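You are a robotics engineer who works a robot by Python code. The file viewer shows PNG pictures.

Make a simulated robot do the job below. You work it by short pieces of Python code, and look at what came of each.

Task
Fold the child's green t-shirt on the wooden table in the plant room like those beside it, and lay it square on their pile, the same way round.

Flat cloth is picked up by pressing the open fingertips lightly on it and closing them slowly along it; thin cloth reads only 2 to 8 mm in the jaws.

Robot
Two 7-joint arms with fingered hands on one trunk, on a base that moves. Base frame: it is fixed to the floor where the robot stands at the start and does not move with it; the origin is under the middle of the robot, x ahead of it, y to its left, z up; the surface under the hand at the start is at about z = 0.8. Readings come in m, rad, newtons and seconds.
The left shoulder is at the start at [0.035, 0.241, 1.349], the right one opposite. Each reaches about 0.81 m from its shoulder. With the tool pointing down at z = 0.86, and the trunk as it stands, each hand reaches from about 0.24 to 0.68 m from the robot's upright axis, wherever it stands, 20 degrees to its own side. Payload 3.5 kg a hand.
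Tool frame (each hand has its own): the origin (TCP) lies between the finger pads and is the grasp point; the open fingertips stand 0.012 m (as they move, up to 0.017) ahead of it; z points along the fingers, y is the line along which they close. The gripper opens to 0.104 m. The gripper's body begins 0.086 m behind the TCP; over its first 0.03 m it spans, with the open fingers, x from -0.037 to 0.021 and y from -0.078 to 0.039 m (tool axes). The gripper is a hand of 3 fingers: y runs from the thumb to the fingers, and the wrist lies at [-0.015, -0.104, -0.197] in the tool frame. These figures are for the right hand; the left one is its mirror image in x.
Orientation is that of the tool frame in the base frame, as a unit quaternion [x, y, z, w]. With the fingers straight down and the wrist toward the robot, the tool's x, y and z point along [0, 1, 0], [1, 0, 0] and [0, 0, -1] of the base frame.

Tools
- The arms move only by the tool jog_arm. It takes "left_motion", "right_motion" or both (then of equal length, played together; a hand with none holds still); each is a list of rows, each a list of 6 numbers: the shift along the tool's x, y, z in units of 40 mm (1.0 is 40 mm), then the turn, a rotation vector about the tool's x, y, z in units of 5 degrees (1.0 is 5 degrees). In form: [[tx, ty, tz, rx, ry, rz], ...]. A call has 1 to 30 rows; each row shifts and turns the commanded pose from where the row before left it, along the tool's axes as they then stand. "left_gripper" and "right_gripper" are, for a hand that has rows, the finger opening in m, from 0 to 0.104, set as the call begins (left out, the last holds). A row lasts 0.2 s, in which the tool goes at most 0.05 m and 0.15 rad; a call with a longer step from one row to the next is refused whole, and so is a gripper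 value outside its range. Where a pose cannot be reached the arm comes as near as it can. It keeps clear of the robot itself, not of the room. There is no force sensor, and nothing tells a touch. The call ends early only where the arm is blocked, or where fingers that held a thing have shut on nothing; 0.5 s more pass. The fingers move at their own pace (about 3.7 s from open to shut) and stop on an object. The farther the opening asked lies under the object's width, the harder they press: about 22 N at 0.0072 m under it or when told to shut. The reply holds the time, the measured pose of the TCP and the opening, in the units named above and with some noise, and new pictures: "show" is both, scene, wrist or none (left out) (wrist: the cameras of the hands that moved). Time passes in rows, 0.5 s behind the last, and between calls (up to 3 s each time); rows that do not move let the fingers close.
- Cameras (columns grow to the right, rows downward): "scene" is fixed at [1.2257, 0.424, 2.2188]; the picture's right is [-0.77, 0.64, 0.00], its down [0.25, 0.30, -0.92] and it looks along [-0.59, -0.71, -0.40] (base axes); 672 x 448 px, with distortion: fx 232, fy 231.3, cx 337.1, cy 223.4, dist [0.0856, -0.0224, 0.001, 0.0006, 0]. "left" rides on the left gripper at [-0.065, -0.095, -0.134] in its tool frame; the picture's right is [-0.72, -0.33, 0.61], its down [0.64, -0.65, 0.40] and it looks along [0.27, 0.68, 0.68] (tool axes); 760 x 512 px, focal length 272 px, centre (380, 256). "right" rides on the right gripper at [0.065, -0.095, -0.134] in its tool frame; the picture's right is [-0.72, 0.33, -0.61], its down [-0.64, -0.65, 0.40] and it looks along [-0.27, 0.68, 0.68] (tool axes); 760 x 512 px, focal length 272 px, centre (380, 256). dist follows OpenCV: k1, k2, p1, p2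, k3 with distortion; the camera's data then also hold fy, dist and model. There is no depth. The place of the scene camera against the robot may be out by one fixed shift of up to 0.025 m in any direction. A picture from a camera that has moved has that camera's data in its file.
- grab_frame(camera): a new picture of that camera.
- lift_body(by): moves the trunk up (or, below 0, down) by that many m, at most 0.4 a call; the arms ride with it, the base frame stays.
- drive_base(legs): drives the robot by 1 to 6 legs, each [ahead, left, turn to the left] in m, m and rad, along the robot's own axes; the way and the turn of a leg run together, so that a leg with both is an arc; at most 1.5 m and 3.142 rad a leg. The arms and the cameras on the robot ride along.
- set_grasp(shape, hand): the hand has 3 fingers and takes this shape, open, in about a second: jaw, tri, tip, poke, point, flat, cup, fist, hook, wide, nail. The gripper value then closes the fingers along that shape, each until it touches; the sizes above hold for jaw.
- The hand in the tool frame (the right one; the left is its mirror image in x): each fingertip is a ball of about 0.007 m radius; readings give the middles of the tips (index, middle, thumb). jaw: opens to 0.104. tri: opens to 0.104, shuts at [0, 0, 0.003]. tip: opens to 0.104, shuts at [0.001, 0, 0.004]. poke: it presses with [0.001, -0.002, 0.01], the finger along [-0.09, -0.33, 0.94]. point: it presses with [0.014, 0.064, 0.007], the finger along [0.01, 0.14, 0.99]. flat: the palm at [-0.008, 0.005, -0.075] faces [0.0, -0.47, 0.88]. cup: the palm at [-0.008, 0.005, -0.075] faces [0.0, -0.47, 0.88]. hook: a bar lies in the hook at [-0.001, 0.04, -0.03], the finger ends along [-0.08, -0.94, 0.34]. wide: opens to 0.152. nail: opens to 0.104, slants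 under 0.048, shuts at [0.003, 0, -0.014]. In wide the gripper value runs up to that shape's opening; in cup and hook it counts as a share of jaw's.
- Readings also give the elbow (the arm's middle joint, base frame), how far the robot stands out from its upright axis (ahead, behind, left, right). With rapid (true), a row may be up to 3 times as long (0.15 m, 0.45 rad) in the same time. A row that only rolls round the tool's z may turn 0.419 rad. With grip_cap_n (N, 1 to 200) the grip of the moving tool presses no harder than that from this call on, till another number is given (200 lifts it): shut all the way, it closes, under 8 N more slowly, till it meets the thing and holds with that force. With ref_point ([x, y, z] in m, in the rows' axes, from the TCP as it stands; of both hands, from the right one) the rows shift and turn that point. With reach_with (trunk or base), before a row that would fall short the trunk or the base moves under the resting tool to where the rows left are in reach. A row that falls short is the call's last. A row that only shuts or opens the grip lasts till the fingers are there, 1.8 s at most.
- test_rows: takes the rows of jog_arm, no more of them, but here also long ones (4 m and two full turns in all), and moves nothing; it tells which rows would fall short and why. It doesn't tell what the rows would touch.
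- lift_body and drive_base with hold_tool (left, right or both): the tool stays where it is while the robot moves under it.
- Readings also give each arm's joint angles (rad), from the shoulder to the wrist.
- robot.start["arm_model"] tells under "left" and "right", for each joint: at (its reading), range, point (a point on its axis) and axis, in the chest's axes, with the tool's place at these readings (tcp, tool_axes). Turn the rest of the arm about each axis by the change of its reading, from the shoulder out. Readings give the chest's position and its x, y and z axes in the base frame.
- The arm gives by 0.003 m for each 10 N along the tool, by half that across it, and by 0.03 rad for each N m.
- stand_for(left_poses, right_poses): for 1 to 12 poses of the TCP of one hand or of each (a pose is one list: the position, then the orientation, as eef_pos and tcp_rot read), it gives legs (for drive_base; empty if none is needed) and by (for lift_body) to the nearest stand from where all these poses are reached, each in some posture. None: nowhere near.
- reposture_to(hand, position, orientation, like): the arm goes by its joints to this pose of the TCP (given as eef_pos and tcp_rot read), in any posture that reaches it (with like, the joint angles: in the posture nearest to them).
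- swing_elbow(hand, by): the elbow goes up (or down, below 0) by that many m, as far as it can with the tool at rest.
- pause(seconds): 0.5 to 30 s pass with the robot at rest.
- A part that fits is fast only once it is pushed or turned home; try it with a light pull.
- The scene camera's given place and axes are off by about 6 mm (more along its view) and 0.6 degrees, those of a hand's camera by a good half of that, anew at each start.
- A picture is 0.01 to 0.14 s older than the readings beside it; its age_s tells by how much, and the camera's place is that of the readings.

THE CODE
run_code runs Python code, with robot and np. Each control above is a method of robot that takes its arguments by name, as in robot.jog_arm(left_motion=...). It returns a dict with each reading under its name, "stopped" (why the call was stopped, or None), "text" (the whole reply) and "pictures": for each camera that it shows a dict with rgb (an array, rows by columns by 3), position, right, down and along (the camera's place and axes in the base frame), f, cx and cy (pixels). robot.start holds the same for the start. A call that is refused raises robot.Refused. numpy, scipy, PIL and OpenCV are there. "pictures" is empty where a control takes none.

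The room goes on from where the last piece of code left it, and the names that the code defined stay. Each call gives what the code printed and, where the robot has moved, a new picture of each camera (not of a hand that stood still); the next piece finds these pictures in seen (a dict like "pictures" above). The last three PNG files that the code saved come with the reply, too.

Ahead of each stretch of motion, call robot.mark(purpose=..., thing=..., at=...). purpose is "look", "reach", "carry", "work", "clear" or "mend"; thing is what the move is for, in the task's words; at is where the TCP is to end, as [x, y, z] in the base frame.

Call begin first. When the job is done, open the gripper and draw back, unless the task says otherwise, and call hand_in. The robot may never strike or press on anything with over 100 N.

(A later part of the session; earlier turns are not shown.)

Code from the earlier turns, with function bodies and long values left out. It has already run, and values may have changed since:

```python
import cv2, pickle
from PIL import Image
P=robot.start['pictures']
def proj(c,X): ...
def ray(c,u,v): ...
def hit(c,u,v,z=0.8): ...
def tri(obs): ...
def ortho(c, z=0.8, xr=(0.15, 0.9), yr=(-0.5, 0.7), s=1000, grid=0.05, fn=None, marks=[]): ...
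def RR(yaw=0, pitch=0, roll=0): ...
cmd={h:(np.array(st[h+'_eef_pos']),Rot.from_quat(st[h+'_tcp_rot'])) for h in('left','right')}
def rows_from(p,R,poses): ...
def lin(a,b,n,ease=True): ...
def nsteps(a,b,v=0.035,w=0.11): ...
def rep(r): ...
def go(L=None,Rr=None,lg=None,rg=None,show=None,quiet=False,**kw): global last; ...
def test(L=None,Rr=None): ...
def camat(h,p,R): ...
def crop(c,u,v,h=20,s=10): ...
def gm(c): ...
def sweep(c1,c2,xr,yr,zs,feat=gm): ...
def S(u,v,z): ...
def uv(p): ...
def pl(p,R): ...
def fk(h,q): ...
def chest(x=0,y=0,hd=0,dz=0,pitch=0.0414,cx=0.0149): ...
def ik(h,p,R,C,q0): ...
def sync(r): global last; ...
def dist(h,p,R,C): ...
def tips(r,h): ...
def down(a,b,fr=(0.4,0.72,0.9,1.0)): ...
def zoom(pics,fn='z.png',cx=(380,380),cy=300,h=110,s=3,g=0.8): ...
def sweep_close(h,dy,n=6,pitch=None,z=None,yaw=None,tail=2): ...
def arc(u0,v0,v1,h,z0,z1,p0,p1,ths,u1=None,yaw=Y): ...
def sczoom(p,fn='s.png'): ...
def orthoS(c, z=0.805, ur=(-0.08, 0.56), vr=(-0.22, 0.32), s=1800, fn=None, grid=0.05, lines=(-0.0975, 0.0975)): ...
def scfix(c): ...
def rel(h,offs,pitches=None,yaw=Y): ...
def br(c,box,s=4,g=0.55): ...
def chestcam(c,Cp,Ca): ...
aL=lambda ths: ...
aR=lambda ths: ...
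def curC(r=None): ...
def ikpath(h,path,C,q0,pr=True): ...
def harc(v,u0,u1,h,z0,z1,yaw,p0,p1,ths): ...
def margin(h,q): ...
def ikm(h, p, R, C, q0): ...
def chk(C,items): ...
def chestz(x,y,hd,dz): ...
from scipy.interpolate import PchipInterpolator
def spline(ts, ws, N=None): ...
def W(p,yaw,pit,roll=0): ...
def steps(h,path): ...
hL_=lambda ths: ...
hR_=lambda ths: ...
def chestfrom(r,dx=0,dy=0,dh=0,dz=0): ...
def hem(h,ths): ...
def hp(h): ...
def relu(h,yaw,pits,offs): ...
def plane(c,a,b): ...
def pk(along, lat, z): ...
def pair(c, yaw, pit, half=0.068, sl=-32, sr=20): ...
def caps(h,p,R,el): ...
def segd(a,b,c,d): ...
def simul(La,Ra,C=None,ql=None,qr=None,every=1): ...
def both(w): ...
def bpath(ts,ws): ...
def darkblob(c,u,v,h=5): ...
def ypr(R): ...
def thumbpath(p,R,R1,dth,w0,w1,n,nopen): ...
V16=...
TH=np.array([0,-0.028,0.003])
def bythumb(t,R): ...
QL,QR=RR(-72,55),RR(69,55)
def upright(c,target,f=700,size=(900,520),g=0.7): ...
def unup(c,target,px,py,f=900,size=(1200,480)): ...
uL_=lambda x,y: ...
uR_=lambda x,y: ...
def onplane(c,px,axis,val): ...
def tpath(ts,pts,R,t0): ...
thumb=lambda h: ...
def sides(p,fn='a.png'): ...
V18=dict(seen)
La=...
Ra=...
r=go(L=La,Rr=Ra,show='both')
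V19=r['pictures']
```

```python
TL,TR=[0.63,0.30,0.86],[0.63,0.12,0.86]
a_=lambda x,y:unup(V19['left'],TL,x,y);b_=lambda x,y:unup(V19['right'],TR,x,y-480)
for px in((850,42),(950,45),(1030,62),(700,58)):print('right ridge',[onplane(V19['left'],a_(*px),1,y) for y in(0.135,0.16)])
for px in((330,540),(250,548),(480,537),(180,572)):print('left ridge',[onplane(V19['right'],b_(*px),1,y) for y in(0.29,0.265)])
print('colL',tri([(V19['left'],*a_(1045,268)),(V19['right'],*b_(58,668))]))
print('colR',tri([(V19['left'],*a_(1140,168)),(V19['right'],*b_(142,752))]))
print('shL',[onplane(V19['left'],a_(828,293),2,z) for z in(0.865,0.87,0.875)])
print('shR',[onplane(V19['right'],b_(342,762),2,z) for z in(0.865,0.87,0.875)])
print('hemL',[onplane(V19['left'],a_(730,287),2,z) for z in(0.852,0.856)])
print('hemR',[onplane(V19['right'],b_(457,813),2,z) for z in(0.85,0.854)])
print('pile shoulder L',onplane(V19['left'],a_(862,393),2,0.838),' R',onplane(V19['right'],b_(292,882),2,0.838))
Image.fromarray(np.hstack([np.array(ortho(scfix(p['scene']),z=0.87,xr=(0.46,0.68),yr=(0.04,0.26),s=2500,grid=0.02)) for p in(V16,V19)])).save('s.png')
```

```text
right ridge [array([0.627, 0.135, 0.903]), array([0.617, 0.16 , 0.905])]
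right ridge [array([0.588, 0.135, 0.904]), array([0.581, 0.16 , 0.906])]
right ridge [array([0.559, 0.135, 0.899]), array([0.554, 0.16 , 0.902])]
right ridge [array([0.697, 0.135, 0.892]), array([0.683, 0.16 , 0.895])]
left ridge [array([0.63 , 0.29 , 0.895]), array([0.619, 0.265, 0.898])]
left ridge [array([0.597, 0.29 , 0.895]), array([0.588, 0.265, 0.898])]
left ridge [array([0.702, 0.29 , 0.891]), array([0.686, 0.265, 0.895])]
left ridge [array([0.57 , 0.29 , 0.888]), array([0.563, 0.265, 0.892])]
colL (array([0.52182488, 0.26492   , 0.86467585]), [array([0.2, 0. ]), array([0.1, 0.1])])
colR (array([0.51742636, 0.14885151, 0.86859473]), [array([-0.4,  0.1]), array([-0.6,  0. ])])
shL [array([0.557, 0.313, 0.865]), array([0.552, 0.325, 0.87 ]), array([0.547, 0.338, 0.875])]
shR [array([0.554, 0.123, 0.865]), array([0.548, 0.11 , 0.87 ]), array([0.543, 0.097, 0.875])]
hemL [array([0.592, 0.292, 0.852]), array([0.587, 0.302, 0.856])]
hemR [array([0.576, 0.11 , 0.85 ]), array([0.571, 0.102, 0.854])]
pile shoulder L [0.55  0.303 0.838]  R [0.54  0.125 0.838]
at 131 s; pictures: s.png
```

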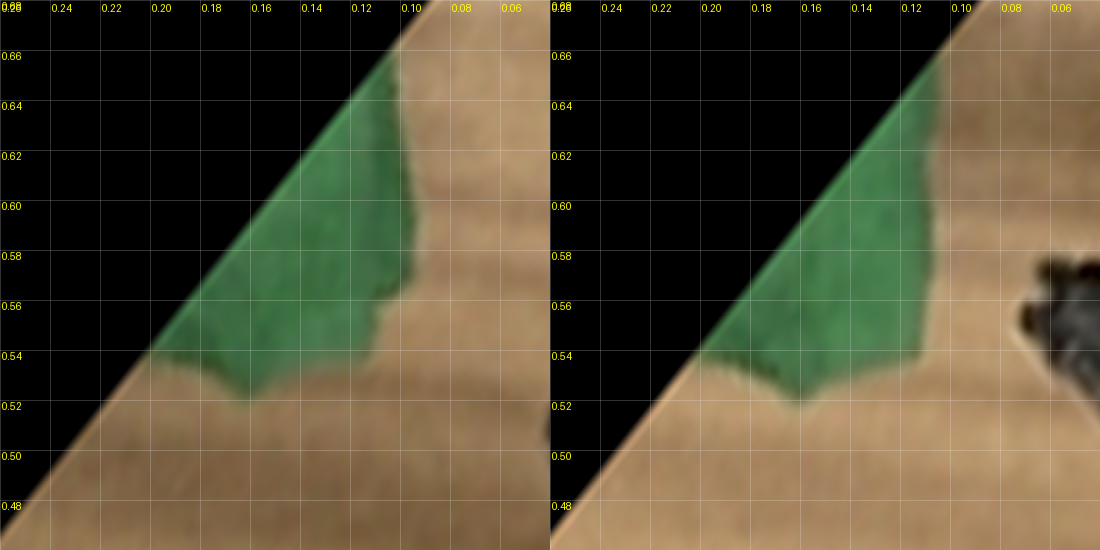

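```python
def bypalm(h,t,R):
    s=1 if h=='right' else -1
    return (np.array(t,float)-R.apply([-0.008*s,0.005,-0.075]),R)
FL,FR=RR(-22,28),RR(19,28)
hL=bypalm('left',[0.565,0.302,0.93],FL);hR=bypalm('right',[0.562,0.121,0.93],FR)
robot.mark(purpose='work',thing='pat the folded green t-shirt flat on the pile',at=[float(x) for x in bypalm('left',[0.565,0.296,0.872],FL)[0]])
for h in('left','right'):
    r=robot.set_grasp(shape='flat',hand=h);last=r
print(r['left_fingertips'],r['right_fingertips'],r['left_gripper_width']);rep(r)
n=np.array([0,-0.47,0.883])
print('tips below palm plane',[(np.array(t)-[-0.008,0.005,-0.075])@n for t in r['right_fingertips']])
La=lin(cmd['left'],hL,10);Ra=lin(cmd['right'],hR,10);print(steps('left',La),steps('right',Ra))
for h,path in(('left',La),('right',Ra)):
    print(h,[np.round((p+R.apply(r[h+'_fingertips']))[:,2].min(),3) for p,R in path])
test(L=La+[bypalm('left',[0.565,0.296,0.87],FL)],Rr=Ra+[bypalm('right',[0.562,0.127,0.87],FR)]);
```

```text
[[-0.012, 0.0934, -0.0208], [0.0101, 0.1058, -0.0194], [-0.0393, 0.0574, -0.0472]] [[0.0106, 0.0916, -0.02], [-0.0107, 0.1028, -0.016], [0.0463, 0.0532, -0.0463]] 0.0
t 133.0 stopped None
left [0.5978 0.3566 0.9387] err mm [ 1.6 -0.5 -1. ] rot err deg [-0.1 -0.2  0. ] w 0.0 q [1.311, 0.92, -1.702, 1.328, 0.354, 0.904, 0.881] elb [0.316, 0.662, 1.101]
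right [0.5923 0.0643 0.9395] err mm [ 0.4 -0.4 -0.2] rot err deg [ 0.   0.2 -0.1] w 0.096 q [1.592, 0.778, -2.162, 1.356, 0.777, 0.932, 0.632] elb [0.326, -0.237, 1.141]
chest [0.0932, 0.2063, 1.1878] base [0.0444, 0.2065, -0.031]
tips below palm plane [np.float64(0.007863), np.float64(0.0061309999999999976), np.float64(0.0026881)]
(np.float64(0.014), np.float64(0.125)) (np.float64(0.014), np.float64(0.125))
left [np.float64(1.009), np.float64(1.003), np.float64(0.996), np.float64(0.986), np.float64(0.976), np.float64(0.965), np.float64(0.952), np.float64(0.94), np.float64(0.931), np.float64(0.924)]
right [np.float64(1.006), np.float64(1.0), np.float64(0.992), np.float64(0.983), np.float64(0.973), np.float64(0.962), np.float64(0.95), np.float64(0.939), np.float64(0.929), np.float64(0.922)]
every row is in reach
left fingertips at the last pose, as now bent (base frame): [[0.656, 0.239, 0.864], [0.674, 0.254, 0.869], [0.603, 0.229, 0.869]]
right fingertips at the last pose, as now bent (base frame): [[0.653, 0.177, 0.862], [0.671, 0.16, 0.863], [0.598, 0.196, 0.867]]
at 133 s; pictures: scene, right, left
```

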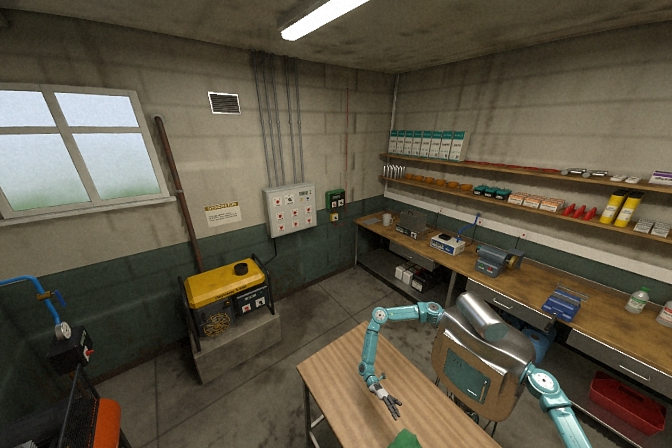

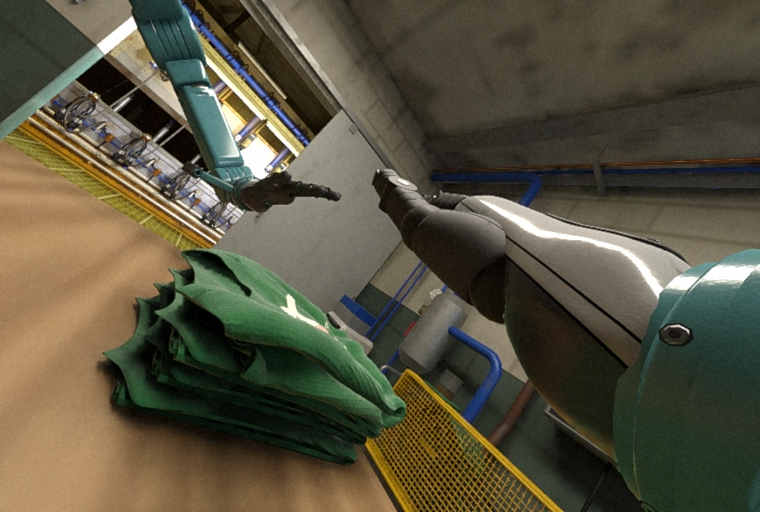

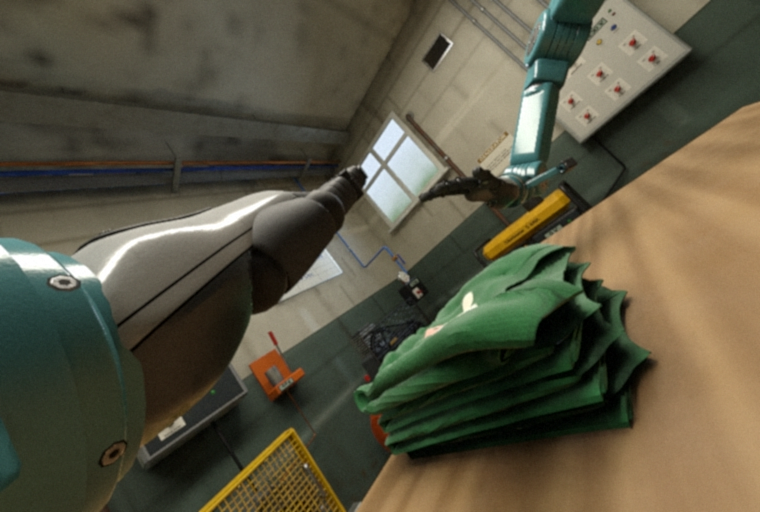

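```python
FL,FR=RR(-15,30),RR(12,30)
hL=bypalm('left',[0.572,0.302,0.932],FL);hR=bypalm('right',[0.569,0.119,0.932],FR)
La=lin(cmd['left'],hL,11)+[bypalm('left',[0.572,y,z],FL) for y,z in((0.301,0.918),(0.2995,0.905),(0.298,0.894),(0.297,0.886))]
Ra=lin(cmd['right'],hR,11)+[bypalm('right',[0.569,y,z],FR) for y,z in((0.120,0.918),(0.1215,0.905),(0.123,0.894),(0.124,0.886))]
print(steps('left',La),steps('right',Ra))
t=test(L=La,Rr=Ra)
if t['text'].startswith('every'):
    r=go(L=La,Rr=Ra,show='both');print(tips(r,'left').round(4),tips(r,'right').round(4))
    Image.fromarray(np.vstack([upright(r['pictures'][k],[0.62,0.21,0.87],f=650,size=(1200,480)) for k in('left','right')])).save('a.png')
```

```text
(np.float64(0.014), np.float64(0.126)) (np.float64(0.014), np.float64(0.126))
every row is in reach
left fingertips at the last pose, as now bent (base frame): [[0.669, 0.252, 0.883], [0.685, 0.269, 0.888], [0.618, 0.235, 0.887]]
right fingertips at the last pose, as now bent (base frame): [[0.666, 0.163, 0.881], [0.682, 0.144, 0.883], [0.613, 0.188, 0.884]]
t 137.2 stopped None
left [0.6041 0.2806 0.817 ] err mm [ 2.1 -0.1 -1.5] rot err deg [-0.1 -0.  -0. ] w 0.0 q [0.288, 0.202, -0.506, 1.794, -0.201, -0.721, 0.482] elb [0.191, 0.491, 0.894]
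right [0.5998 0.1388 0.8182] err mm [ 0.   0.1 -0.3] rot err deg [ 0.1  0.1 -0.3] w 0.096 q [0.393, 0.216, -0.688, 1.744, -0.321, -0.787, 0.702] elb [0.198, -0.085, 0.9021]
chest [0.093, 0.2064, 1.1884] base [0.0445, 0.2065, -0.031]
[[0.6691 0.2509 0.8818]
 [0.6858 0.2693 0.8867]
 [0.6191 0.236  0.8867]] [[0.6663 0.1645 0.8877]
 [0.6829 0.144  0.8874]
 [0.6173 0.1825 0.8865]]
at 138 s; pictures: scene, right, left, a.png
```

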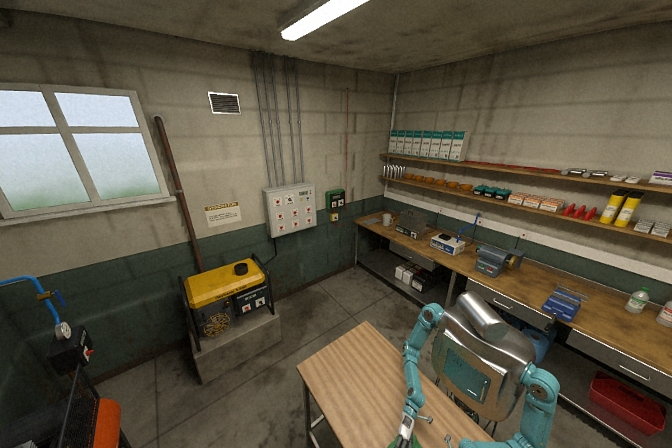

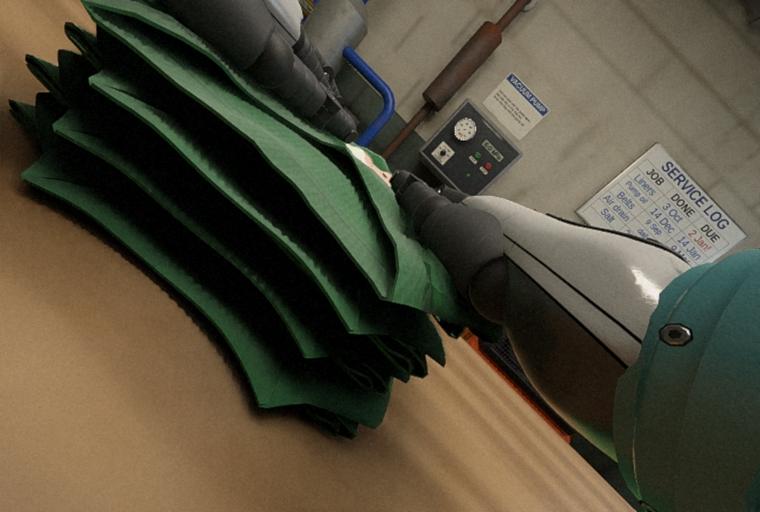

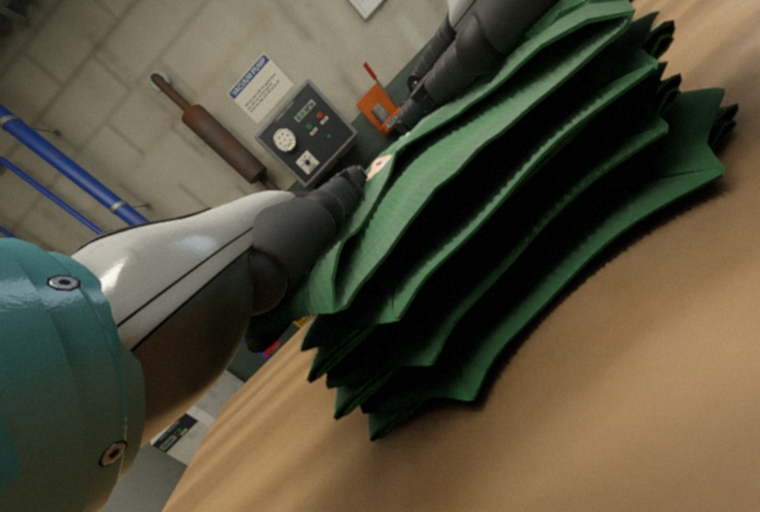

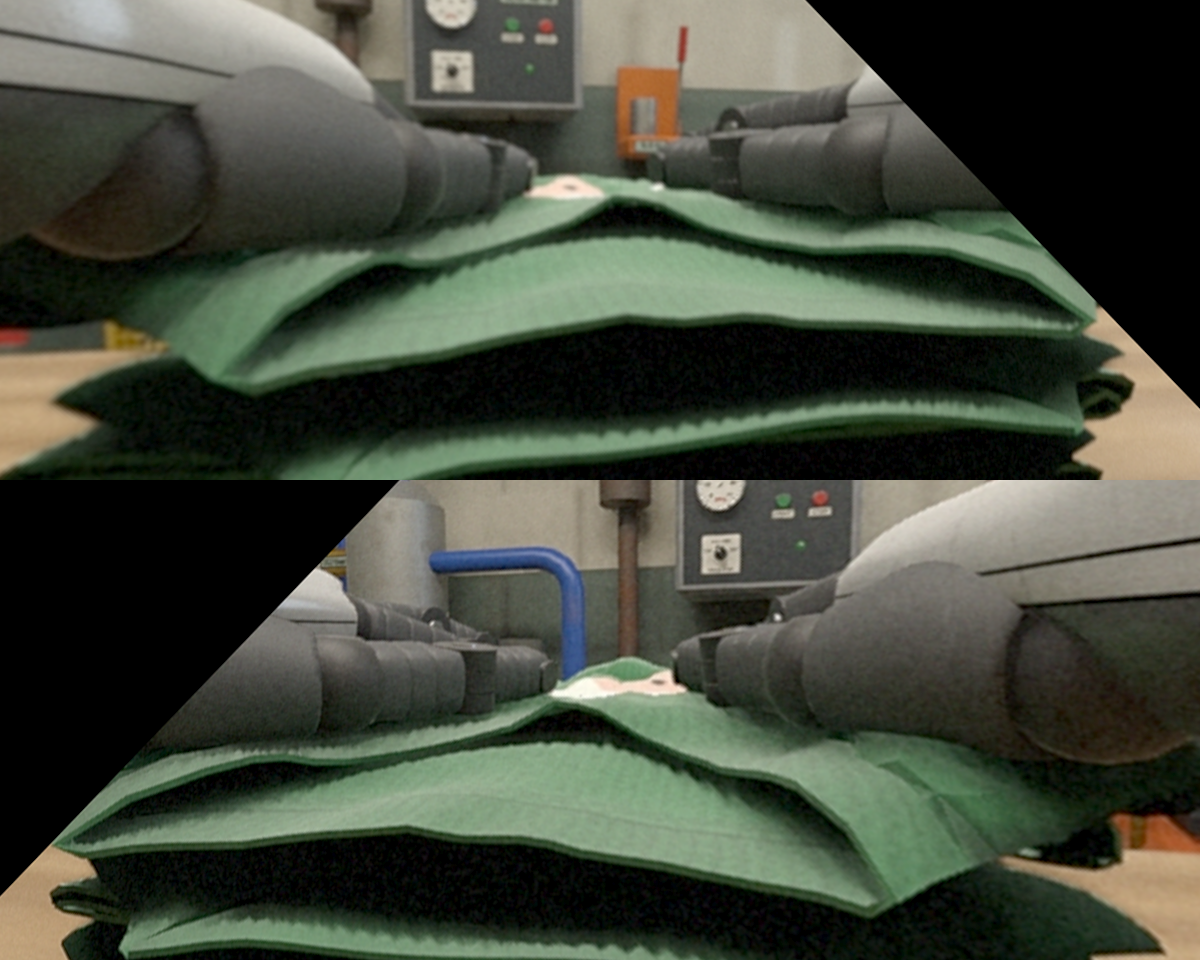

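```python
La=[bypalm('left',[0.572,0.297,z],FL) for z in(0.881,0.877,0.875,0.875)];Ra=[bypalm('right',[0.569,0.124,z],FR) for z in(0.881,0.877,0.875,0.875)]
r=go(L=La,Rr=Ra);print(tips(r,'left').round(4),tips(r,'right').round(4))
pL,pR=cmd['left'][0],cmd['right'][0]
La=spline([0,3,6,11,16],[W(pL,-15,30),W(pL+[0,0,0.025],-15,30),W(pL+[-0.008,0.008,0.075],-13,26),W([0.555,0.33,0.975],-4,12),W([0.53,0.35,1.01],3,2)])
Ra=spline([0,3,6,11,16],[W(pR,12,30),W(pR+[0,0,0.025],12,30),W(pR+[-0.008,-0.008,0.075],10,26),W([0.555,0.09,0.975],1,12),W([0.53,0.07,1.01],-5,2)])
print(steps('left',La),steps('right',Ra))
t=test(L=La,Rr=Ra)
if t['text'].startswith('every'):
    robot.mark(purpose='clear',thing='folded green t-shirt on the pile',at=[float(x) for x in La[-1][0]])
    r=go(L=La[:6],Rr=Ra[:6],show='wrist');V20=r['pictures']
    Image.fromarray(np.vstack([upright(V20[k],[0.62,0.21,0.87],f=750,size=(1200,480)) for k in('left','right')])).save('d.png')
    r=go(L=La[6:],Rr=Ra[6:],show='both');V21=r['pictures']
    Image.fromarray(np.hstack([np.array(ortho(V21[k],z=0.875,xr=(0.46,0.82),yr=(0.05,0.37),s=2000,grid=0.02)) for k in('left','right')])).save('a.png')
```

```text
t 141.7 stopped None
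left [0.6038 0.2804 0.8066] err mm [ 1.8 -0.3 -0.9] rot err deg [-0.2 -0.1 -0. ] w 0.0 q [0.302, 0.236, -0.548, 1.765, -0.237, -0.695, 0.564] elb [0.194, 0.499, 0.896]
right [0.6002 0.1382 0.8073] err mm [ 0.4 -0.5 -0.2] rot err deg [ 0.1  0.1 -0.3] w 0.096 q [0.382, 0.209, -0.684, 1.71, -0.34, -0.75, 0.716] elb [0.196, -0.083, 0.901]
chest [0.0929, 0.2063, 1.1884] base [0.0444, 0.2065, -0.031]
[[0.669  0.2507 0.8772]
 [0.6855 0.2692 0.8764]
 [0.6176 0.2351 0.8757]] [[0.6667 0.1639 0.8768]
 [0.6833 0.1434 0.8765]
 [0.6177 0.1819 0.8756]]
(np.float64(0.025), np.float64(0.066)) (np.float64(0.024), np.float64(0.066))
every row is in reach
left fingertips at the last pose, as now bent (base frame): [[0.627, 0.343, 1.037], [0.635, 0.366, 1.033], [0.587, 0.312, 1.058]]
right fingertips at the last pose, as now bent (base frame): [[0.626, 0.073, 1.038], [0.634, 0.049, 1.032], [0.589, 0.104, 1.059]]
t 143.6 stopped None
left [0.5951 0.2887 0.8813] err mm [ 1.1  0.  -1.2] rot err deg [-0.2 -0.4 -0.3] w 0.0 q [0.387, 0.257, -0.532, 2.0, -0.099, -1.054, 0.487] elb [0.219, 0.505, 0.905]
right [0.5914 0.1304 0.8827] err mm [-0.4 -0.3  0.2] rot err deg [-0.2  0.2 -0.2] w 0.096 q [0.475, 0.218, -0.663, 1.943, -0.175, -1.108, 0.59] elb [0.222, -0.087, 0.911]
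chest [0.093, 0.2064, 1.1884] base [0.0444, 0.2065, -0.031]
t 146.1 stopped None
left [0.5315 0.3501 1.0086] err mm [ 1.5  0.1 -1.4] rot err deg [-0.2 -0.3 -0. ] w 0.0 q [1.033, 0.518, -0.721, 2.22, 0.539, -2.004, 1.012] elb [0.35, 0.572, 1.032]
right [0.53   0.0694 1.0095] err mm [ 0.  -0.6 -0.5] rot err deg [-0.1  0.1 -0.1] w 0.096 q [1.089, 0.417, -0.791, 2.14, 0.508, -2.011, 1.021] elb [0.343, -0.146, 1.036]
chest [0.0931, 0.2062, 1.1882] base [0.0444, 0.2065, -0.031]
at 146 s; pictures: scene, right, left, d.png, a.png
```

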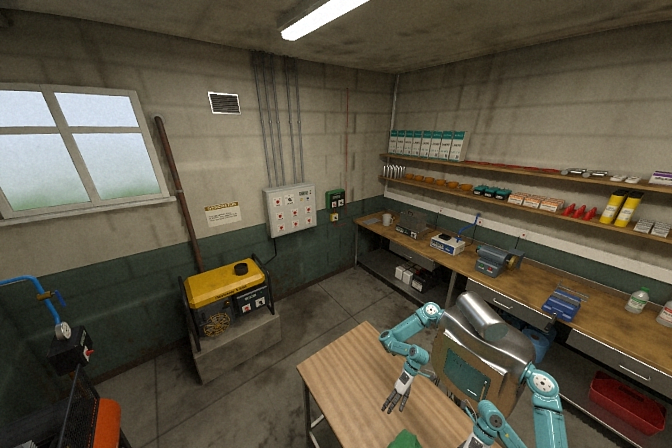

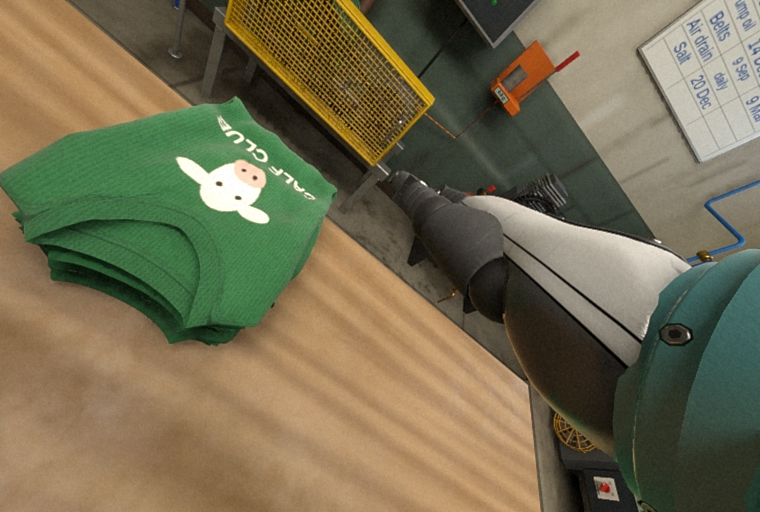

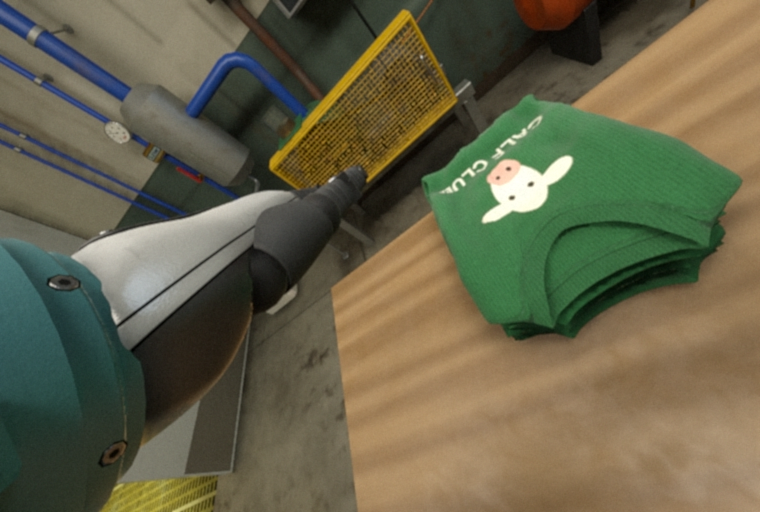

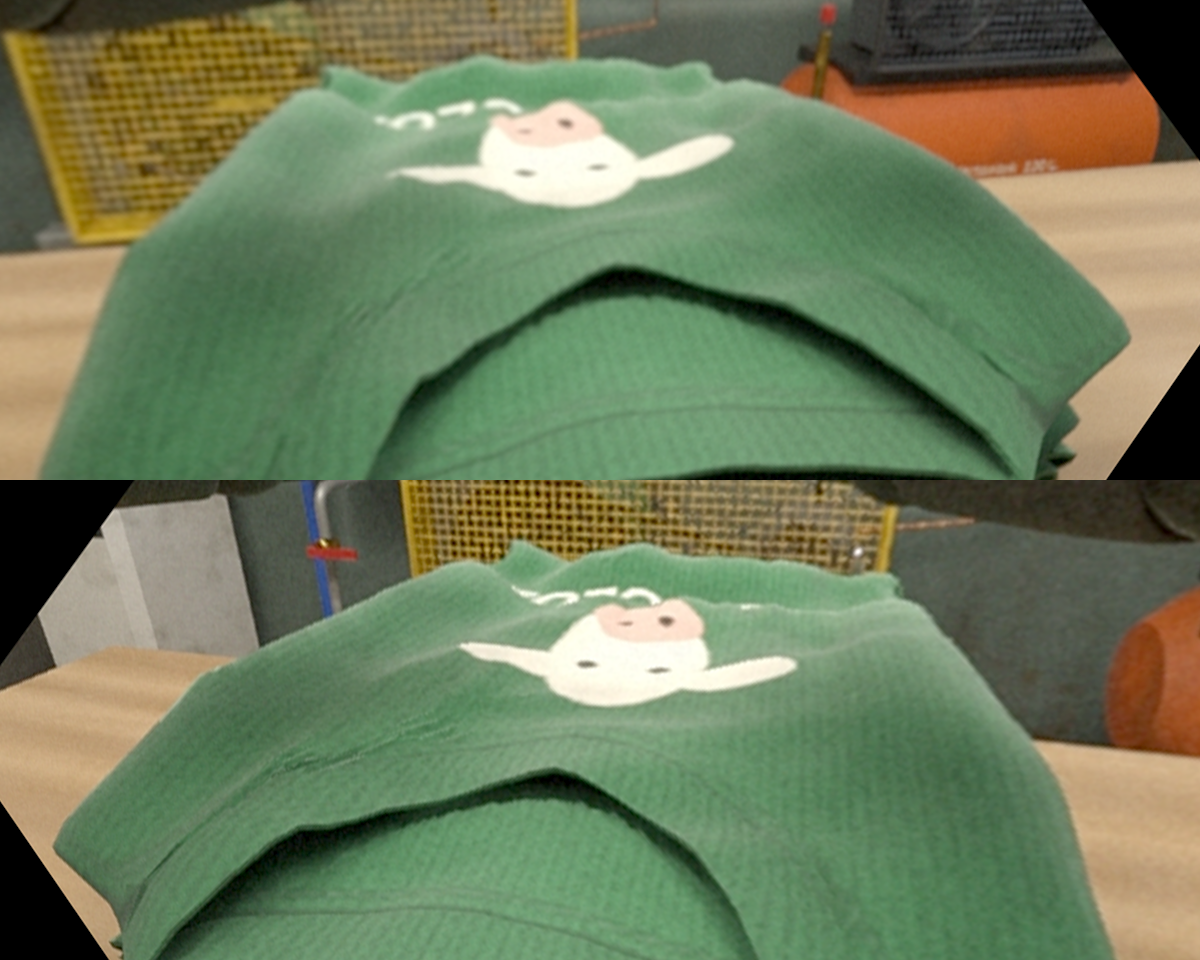

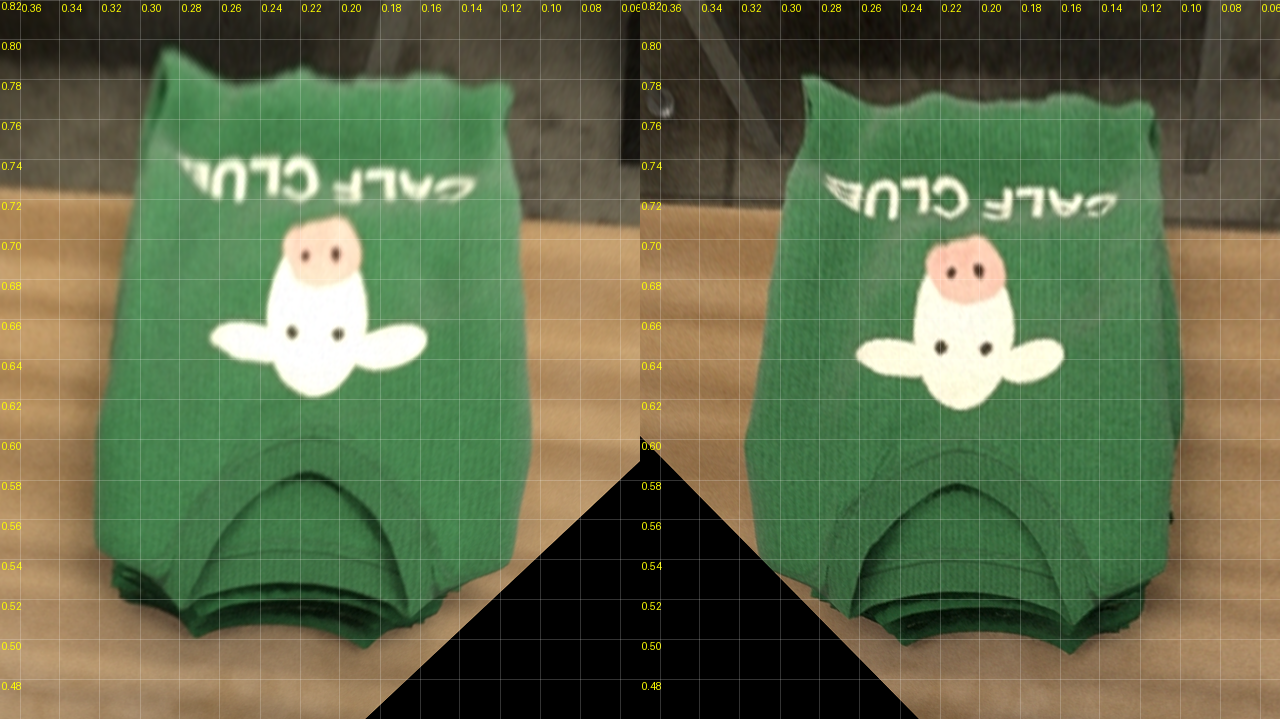

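```python
robot.mark(purpose='clear',thing='folded green t-shirt on the pile',at=[float(x) for x in cmd['left'][0]])
for h in('left','right'): r=robot.set_grasp(shape='jaw',hand=h);last=r
rep(r)
F={k:robot.grab_frame(camera=k)['pictures'][k] for k in('left','right','scene')}
Image.fromarray(np.hstack([br(F['left'],(400,80,760,360),2,0.75),br(F['right'],(0,80,360,360),2,0.75)])).save('b.png')
T=[0.62,0.21,0.87]
c=V20['left']
print('ridges',[onplane(c,unup(c,T,*px,f=750),1,y) for px,y in(((860,110),0.14),((950,160),0.135),((770,87),0.14))])
c=V20['right']
print('ridges',[onplane(c,unup(c,T,*px,f=750),1,y) for px,y in(((330,612-480),0.285),((470,563-480),0.285),((215,670-480),0.29))])
print('eyes',tri([(F['left'],*darkblob(F['left'],530,184,3)),(V20['left'],*unup(V20['left'],T,598,167,f=750))])[0].round(3),tri([(F['left'],*darkblob(F['left'],512,197,3)),(V20['left'],*unup(V20['left'],T,526,173,f=750))])[0].round(3))
d=np.abs(cv2.GaussianBlur(F['scene']['rgb'].astype(np.float32)-P['scene']['rgb'],(0,0),1.2)).max(-1)
Image.fromarray(np.hstack([F['scene']['rgb'],np.repeat(np.clip(d*4,0,255).astype(np.uint8)[...,None],3,2)])).save('s.png')
```

```text
t 148.1 stopped None
left [0.5315 0.3501 1.0086] err mm [ 1.5  0.1 -1.4] rot err deg [-0.2 -0.3 -0.1] w 0.0945 q [1.031, 0.518, -0.719, 2.218, 0.539, -2.002, 1.011] elb [0.35, 0.571, 1.031]
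right [0.5301 0.0698 1.0095] err mm [ 0.1 -0.2 -0.5] rot err deg [-0.1  0.1 -0. ] w 0.0989 q [1.087, 0.417, -0.791, 2.14, 0.506, -2.009, 1.019] elb [0.343, -0.146, 1.035]
chest [0.093, 0.2063, 1.1883] base [0.0444, 0.2065, -0.031]
ridges [array([0.611, 0.14 , 0.904]), array([0.58 , 0.135, 0.9  ]), array([0.662, 0.14 , 0.898])]
ridges [array([0.616, 0.285, 0.897]), array([0.719, 0.285, 0.885]), array([0.574, 0.29 , 0.896])]
eyes [0.648 0.203 0.881] [0.649 0.225 0.881]
at 151 s; pictures: scene, left, b.png, s.png
```

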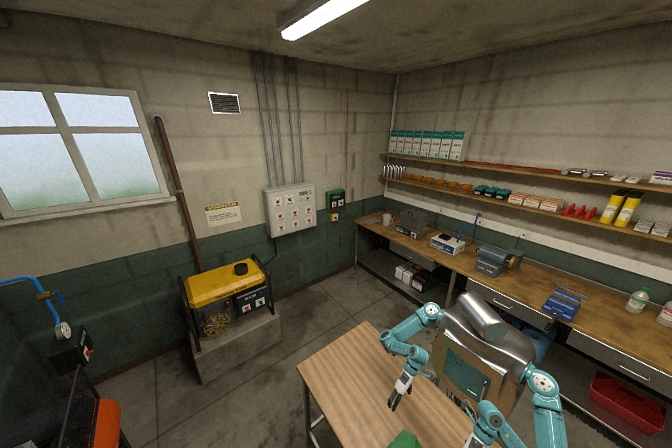

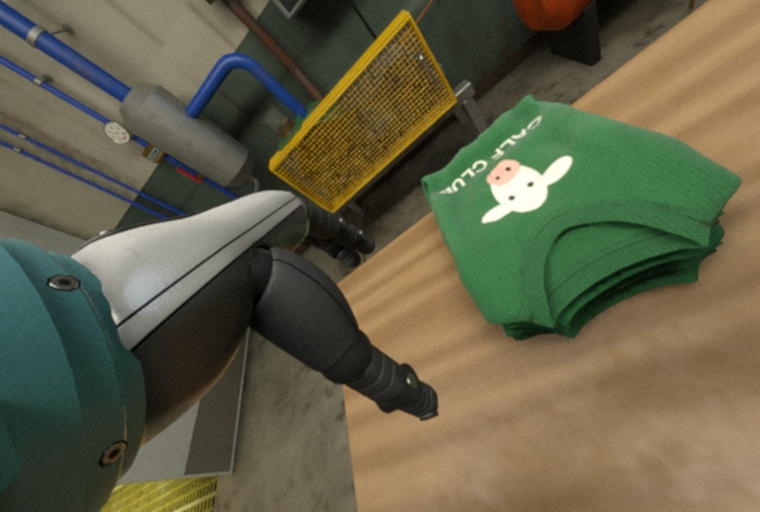

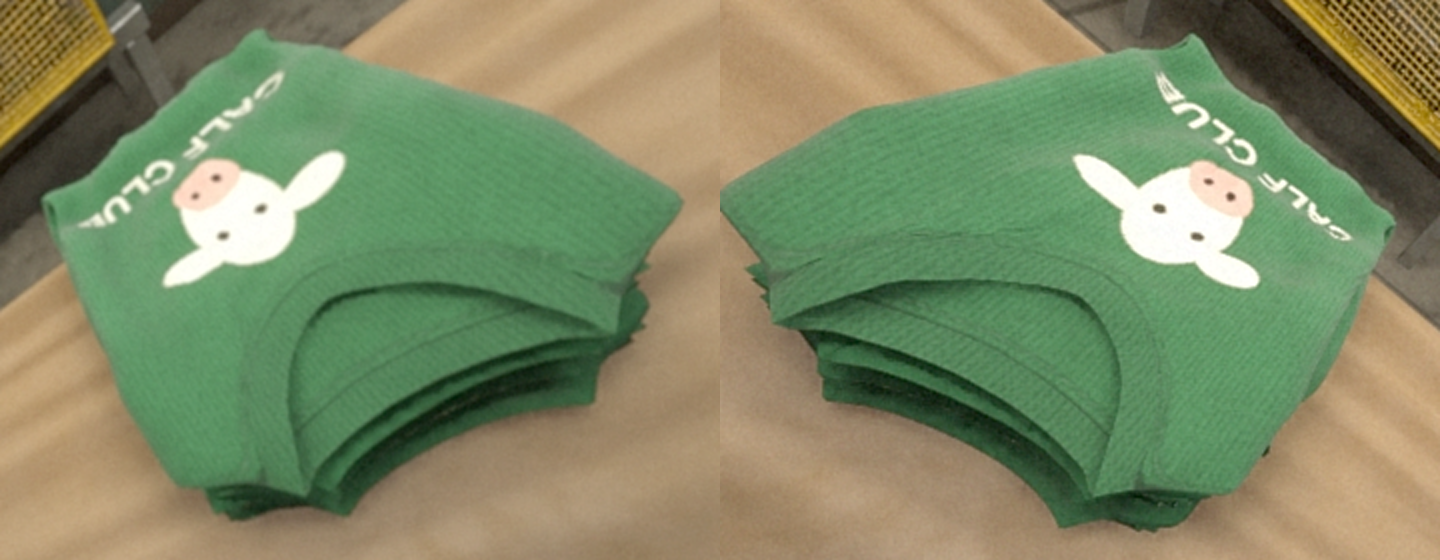

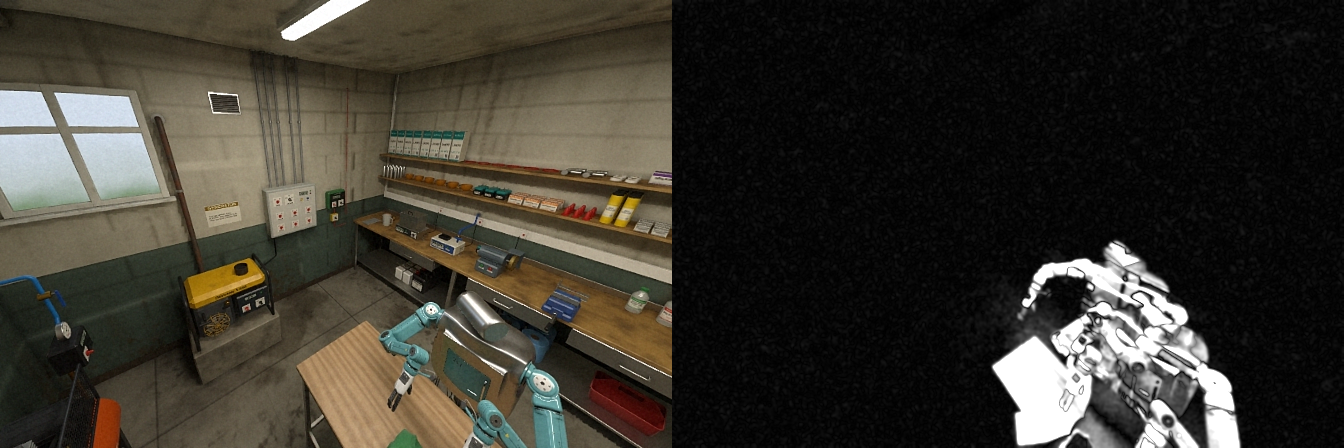

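Request:
hand_in()

```text
Handed in.
```

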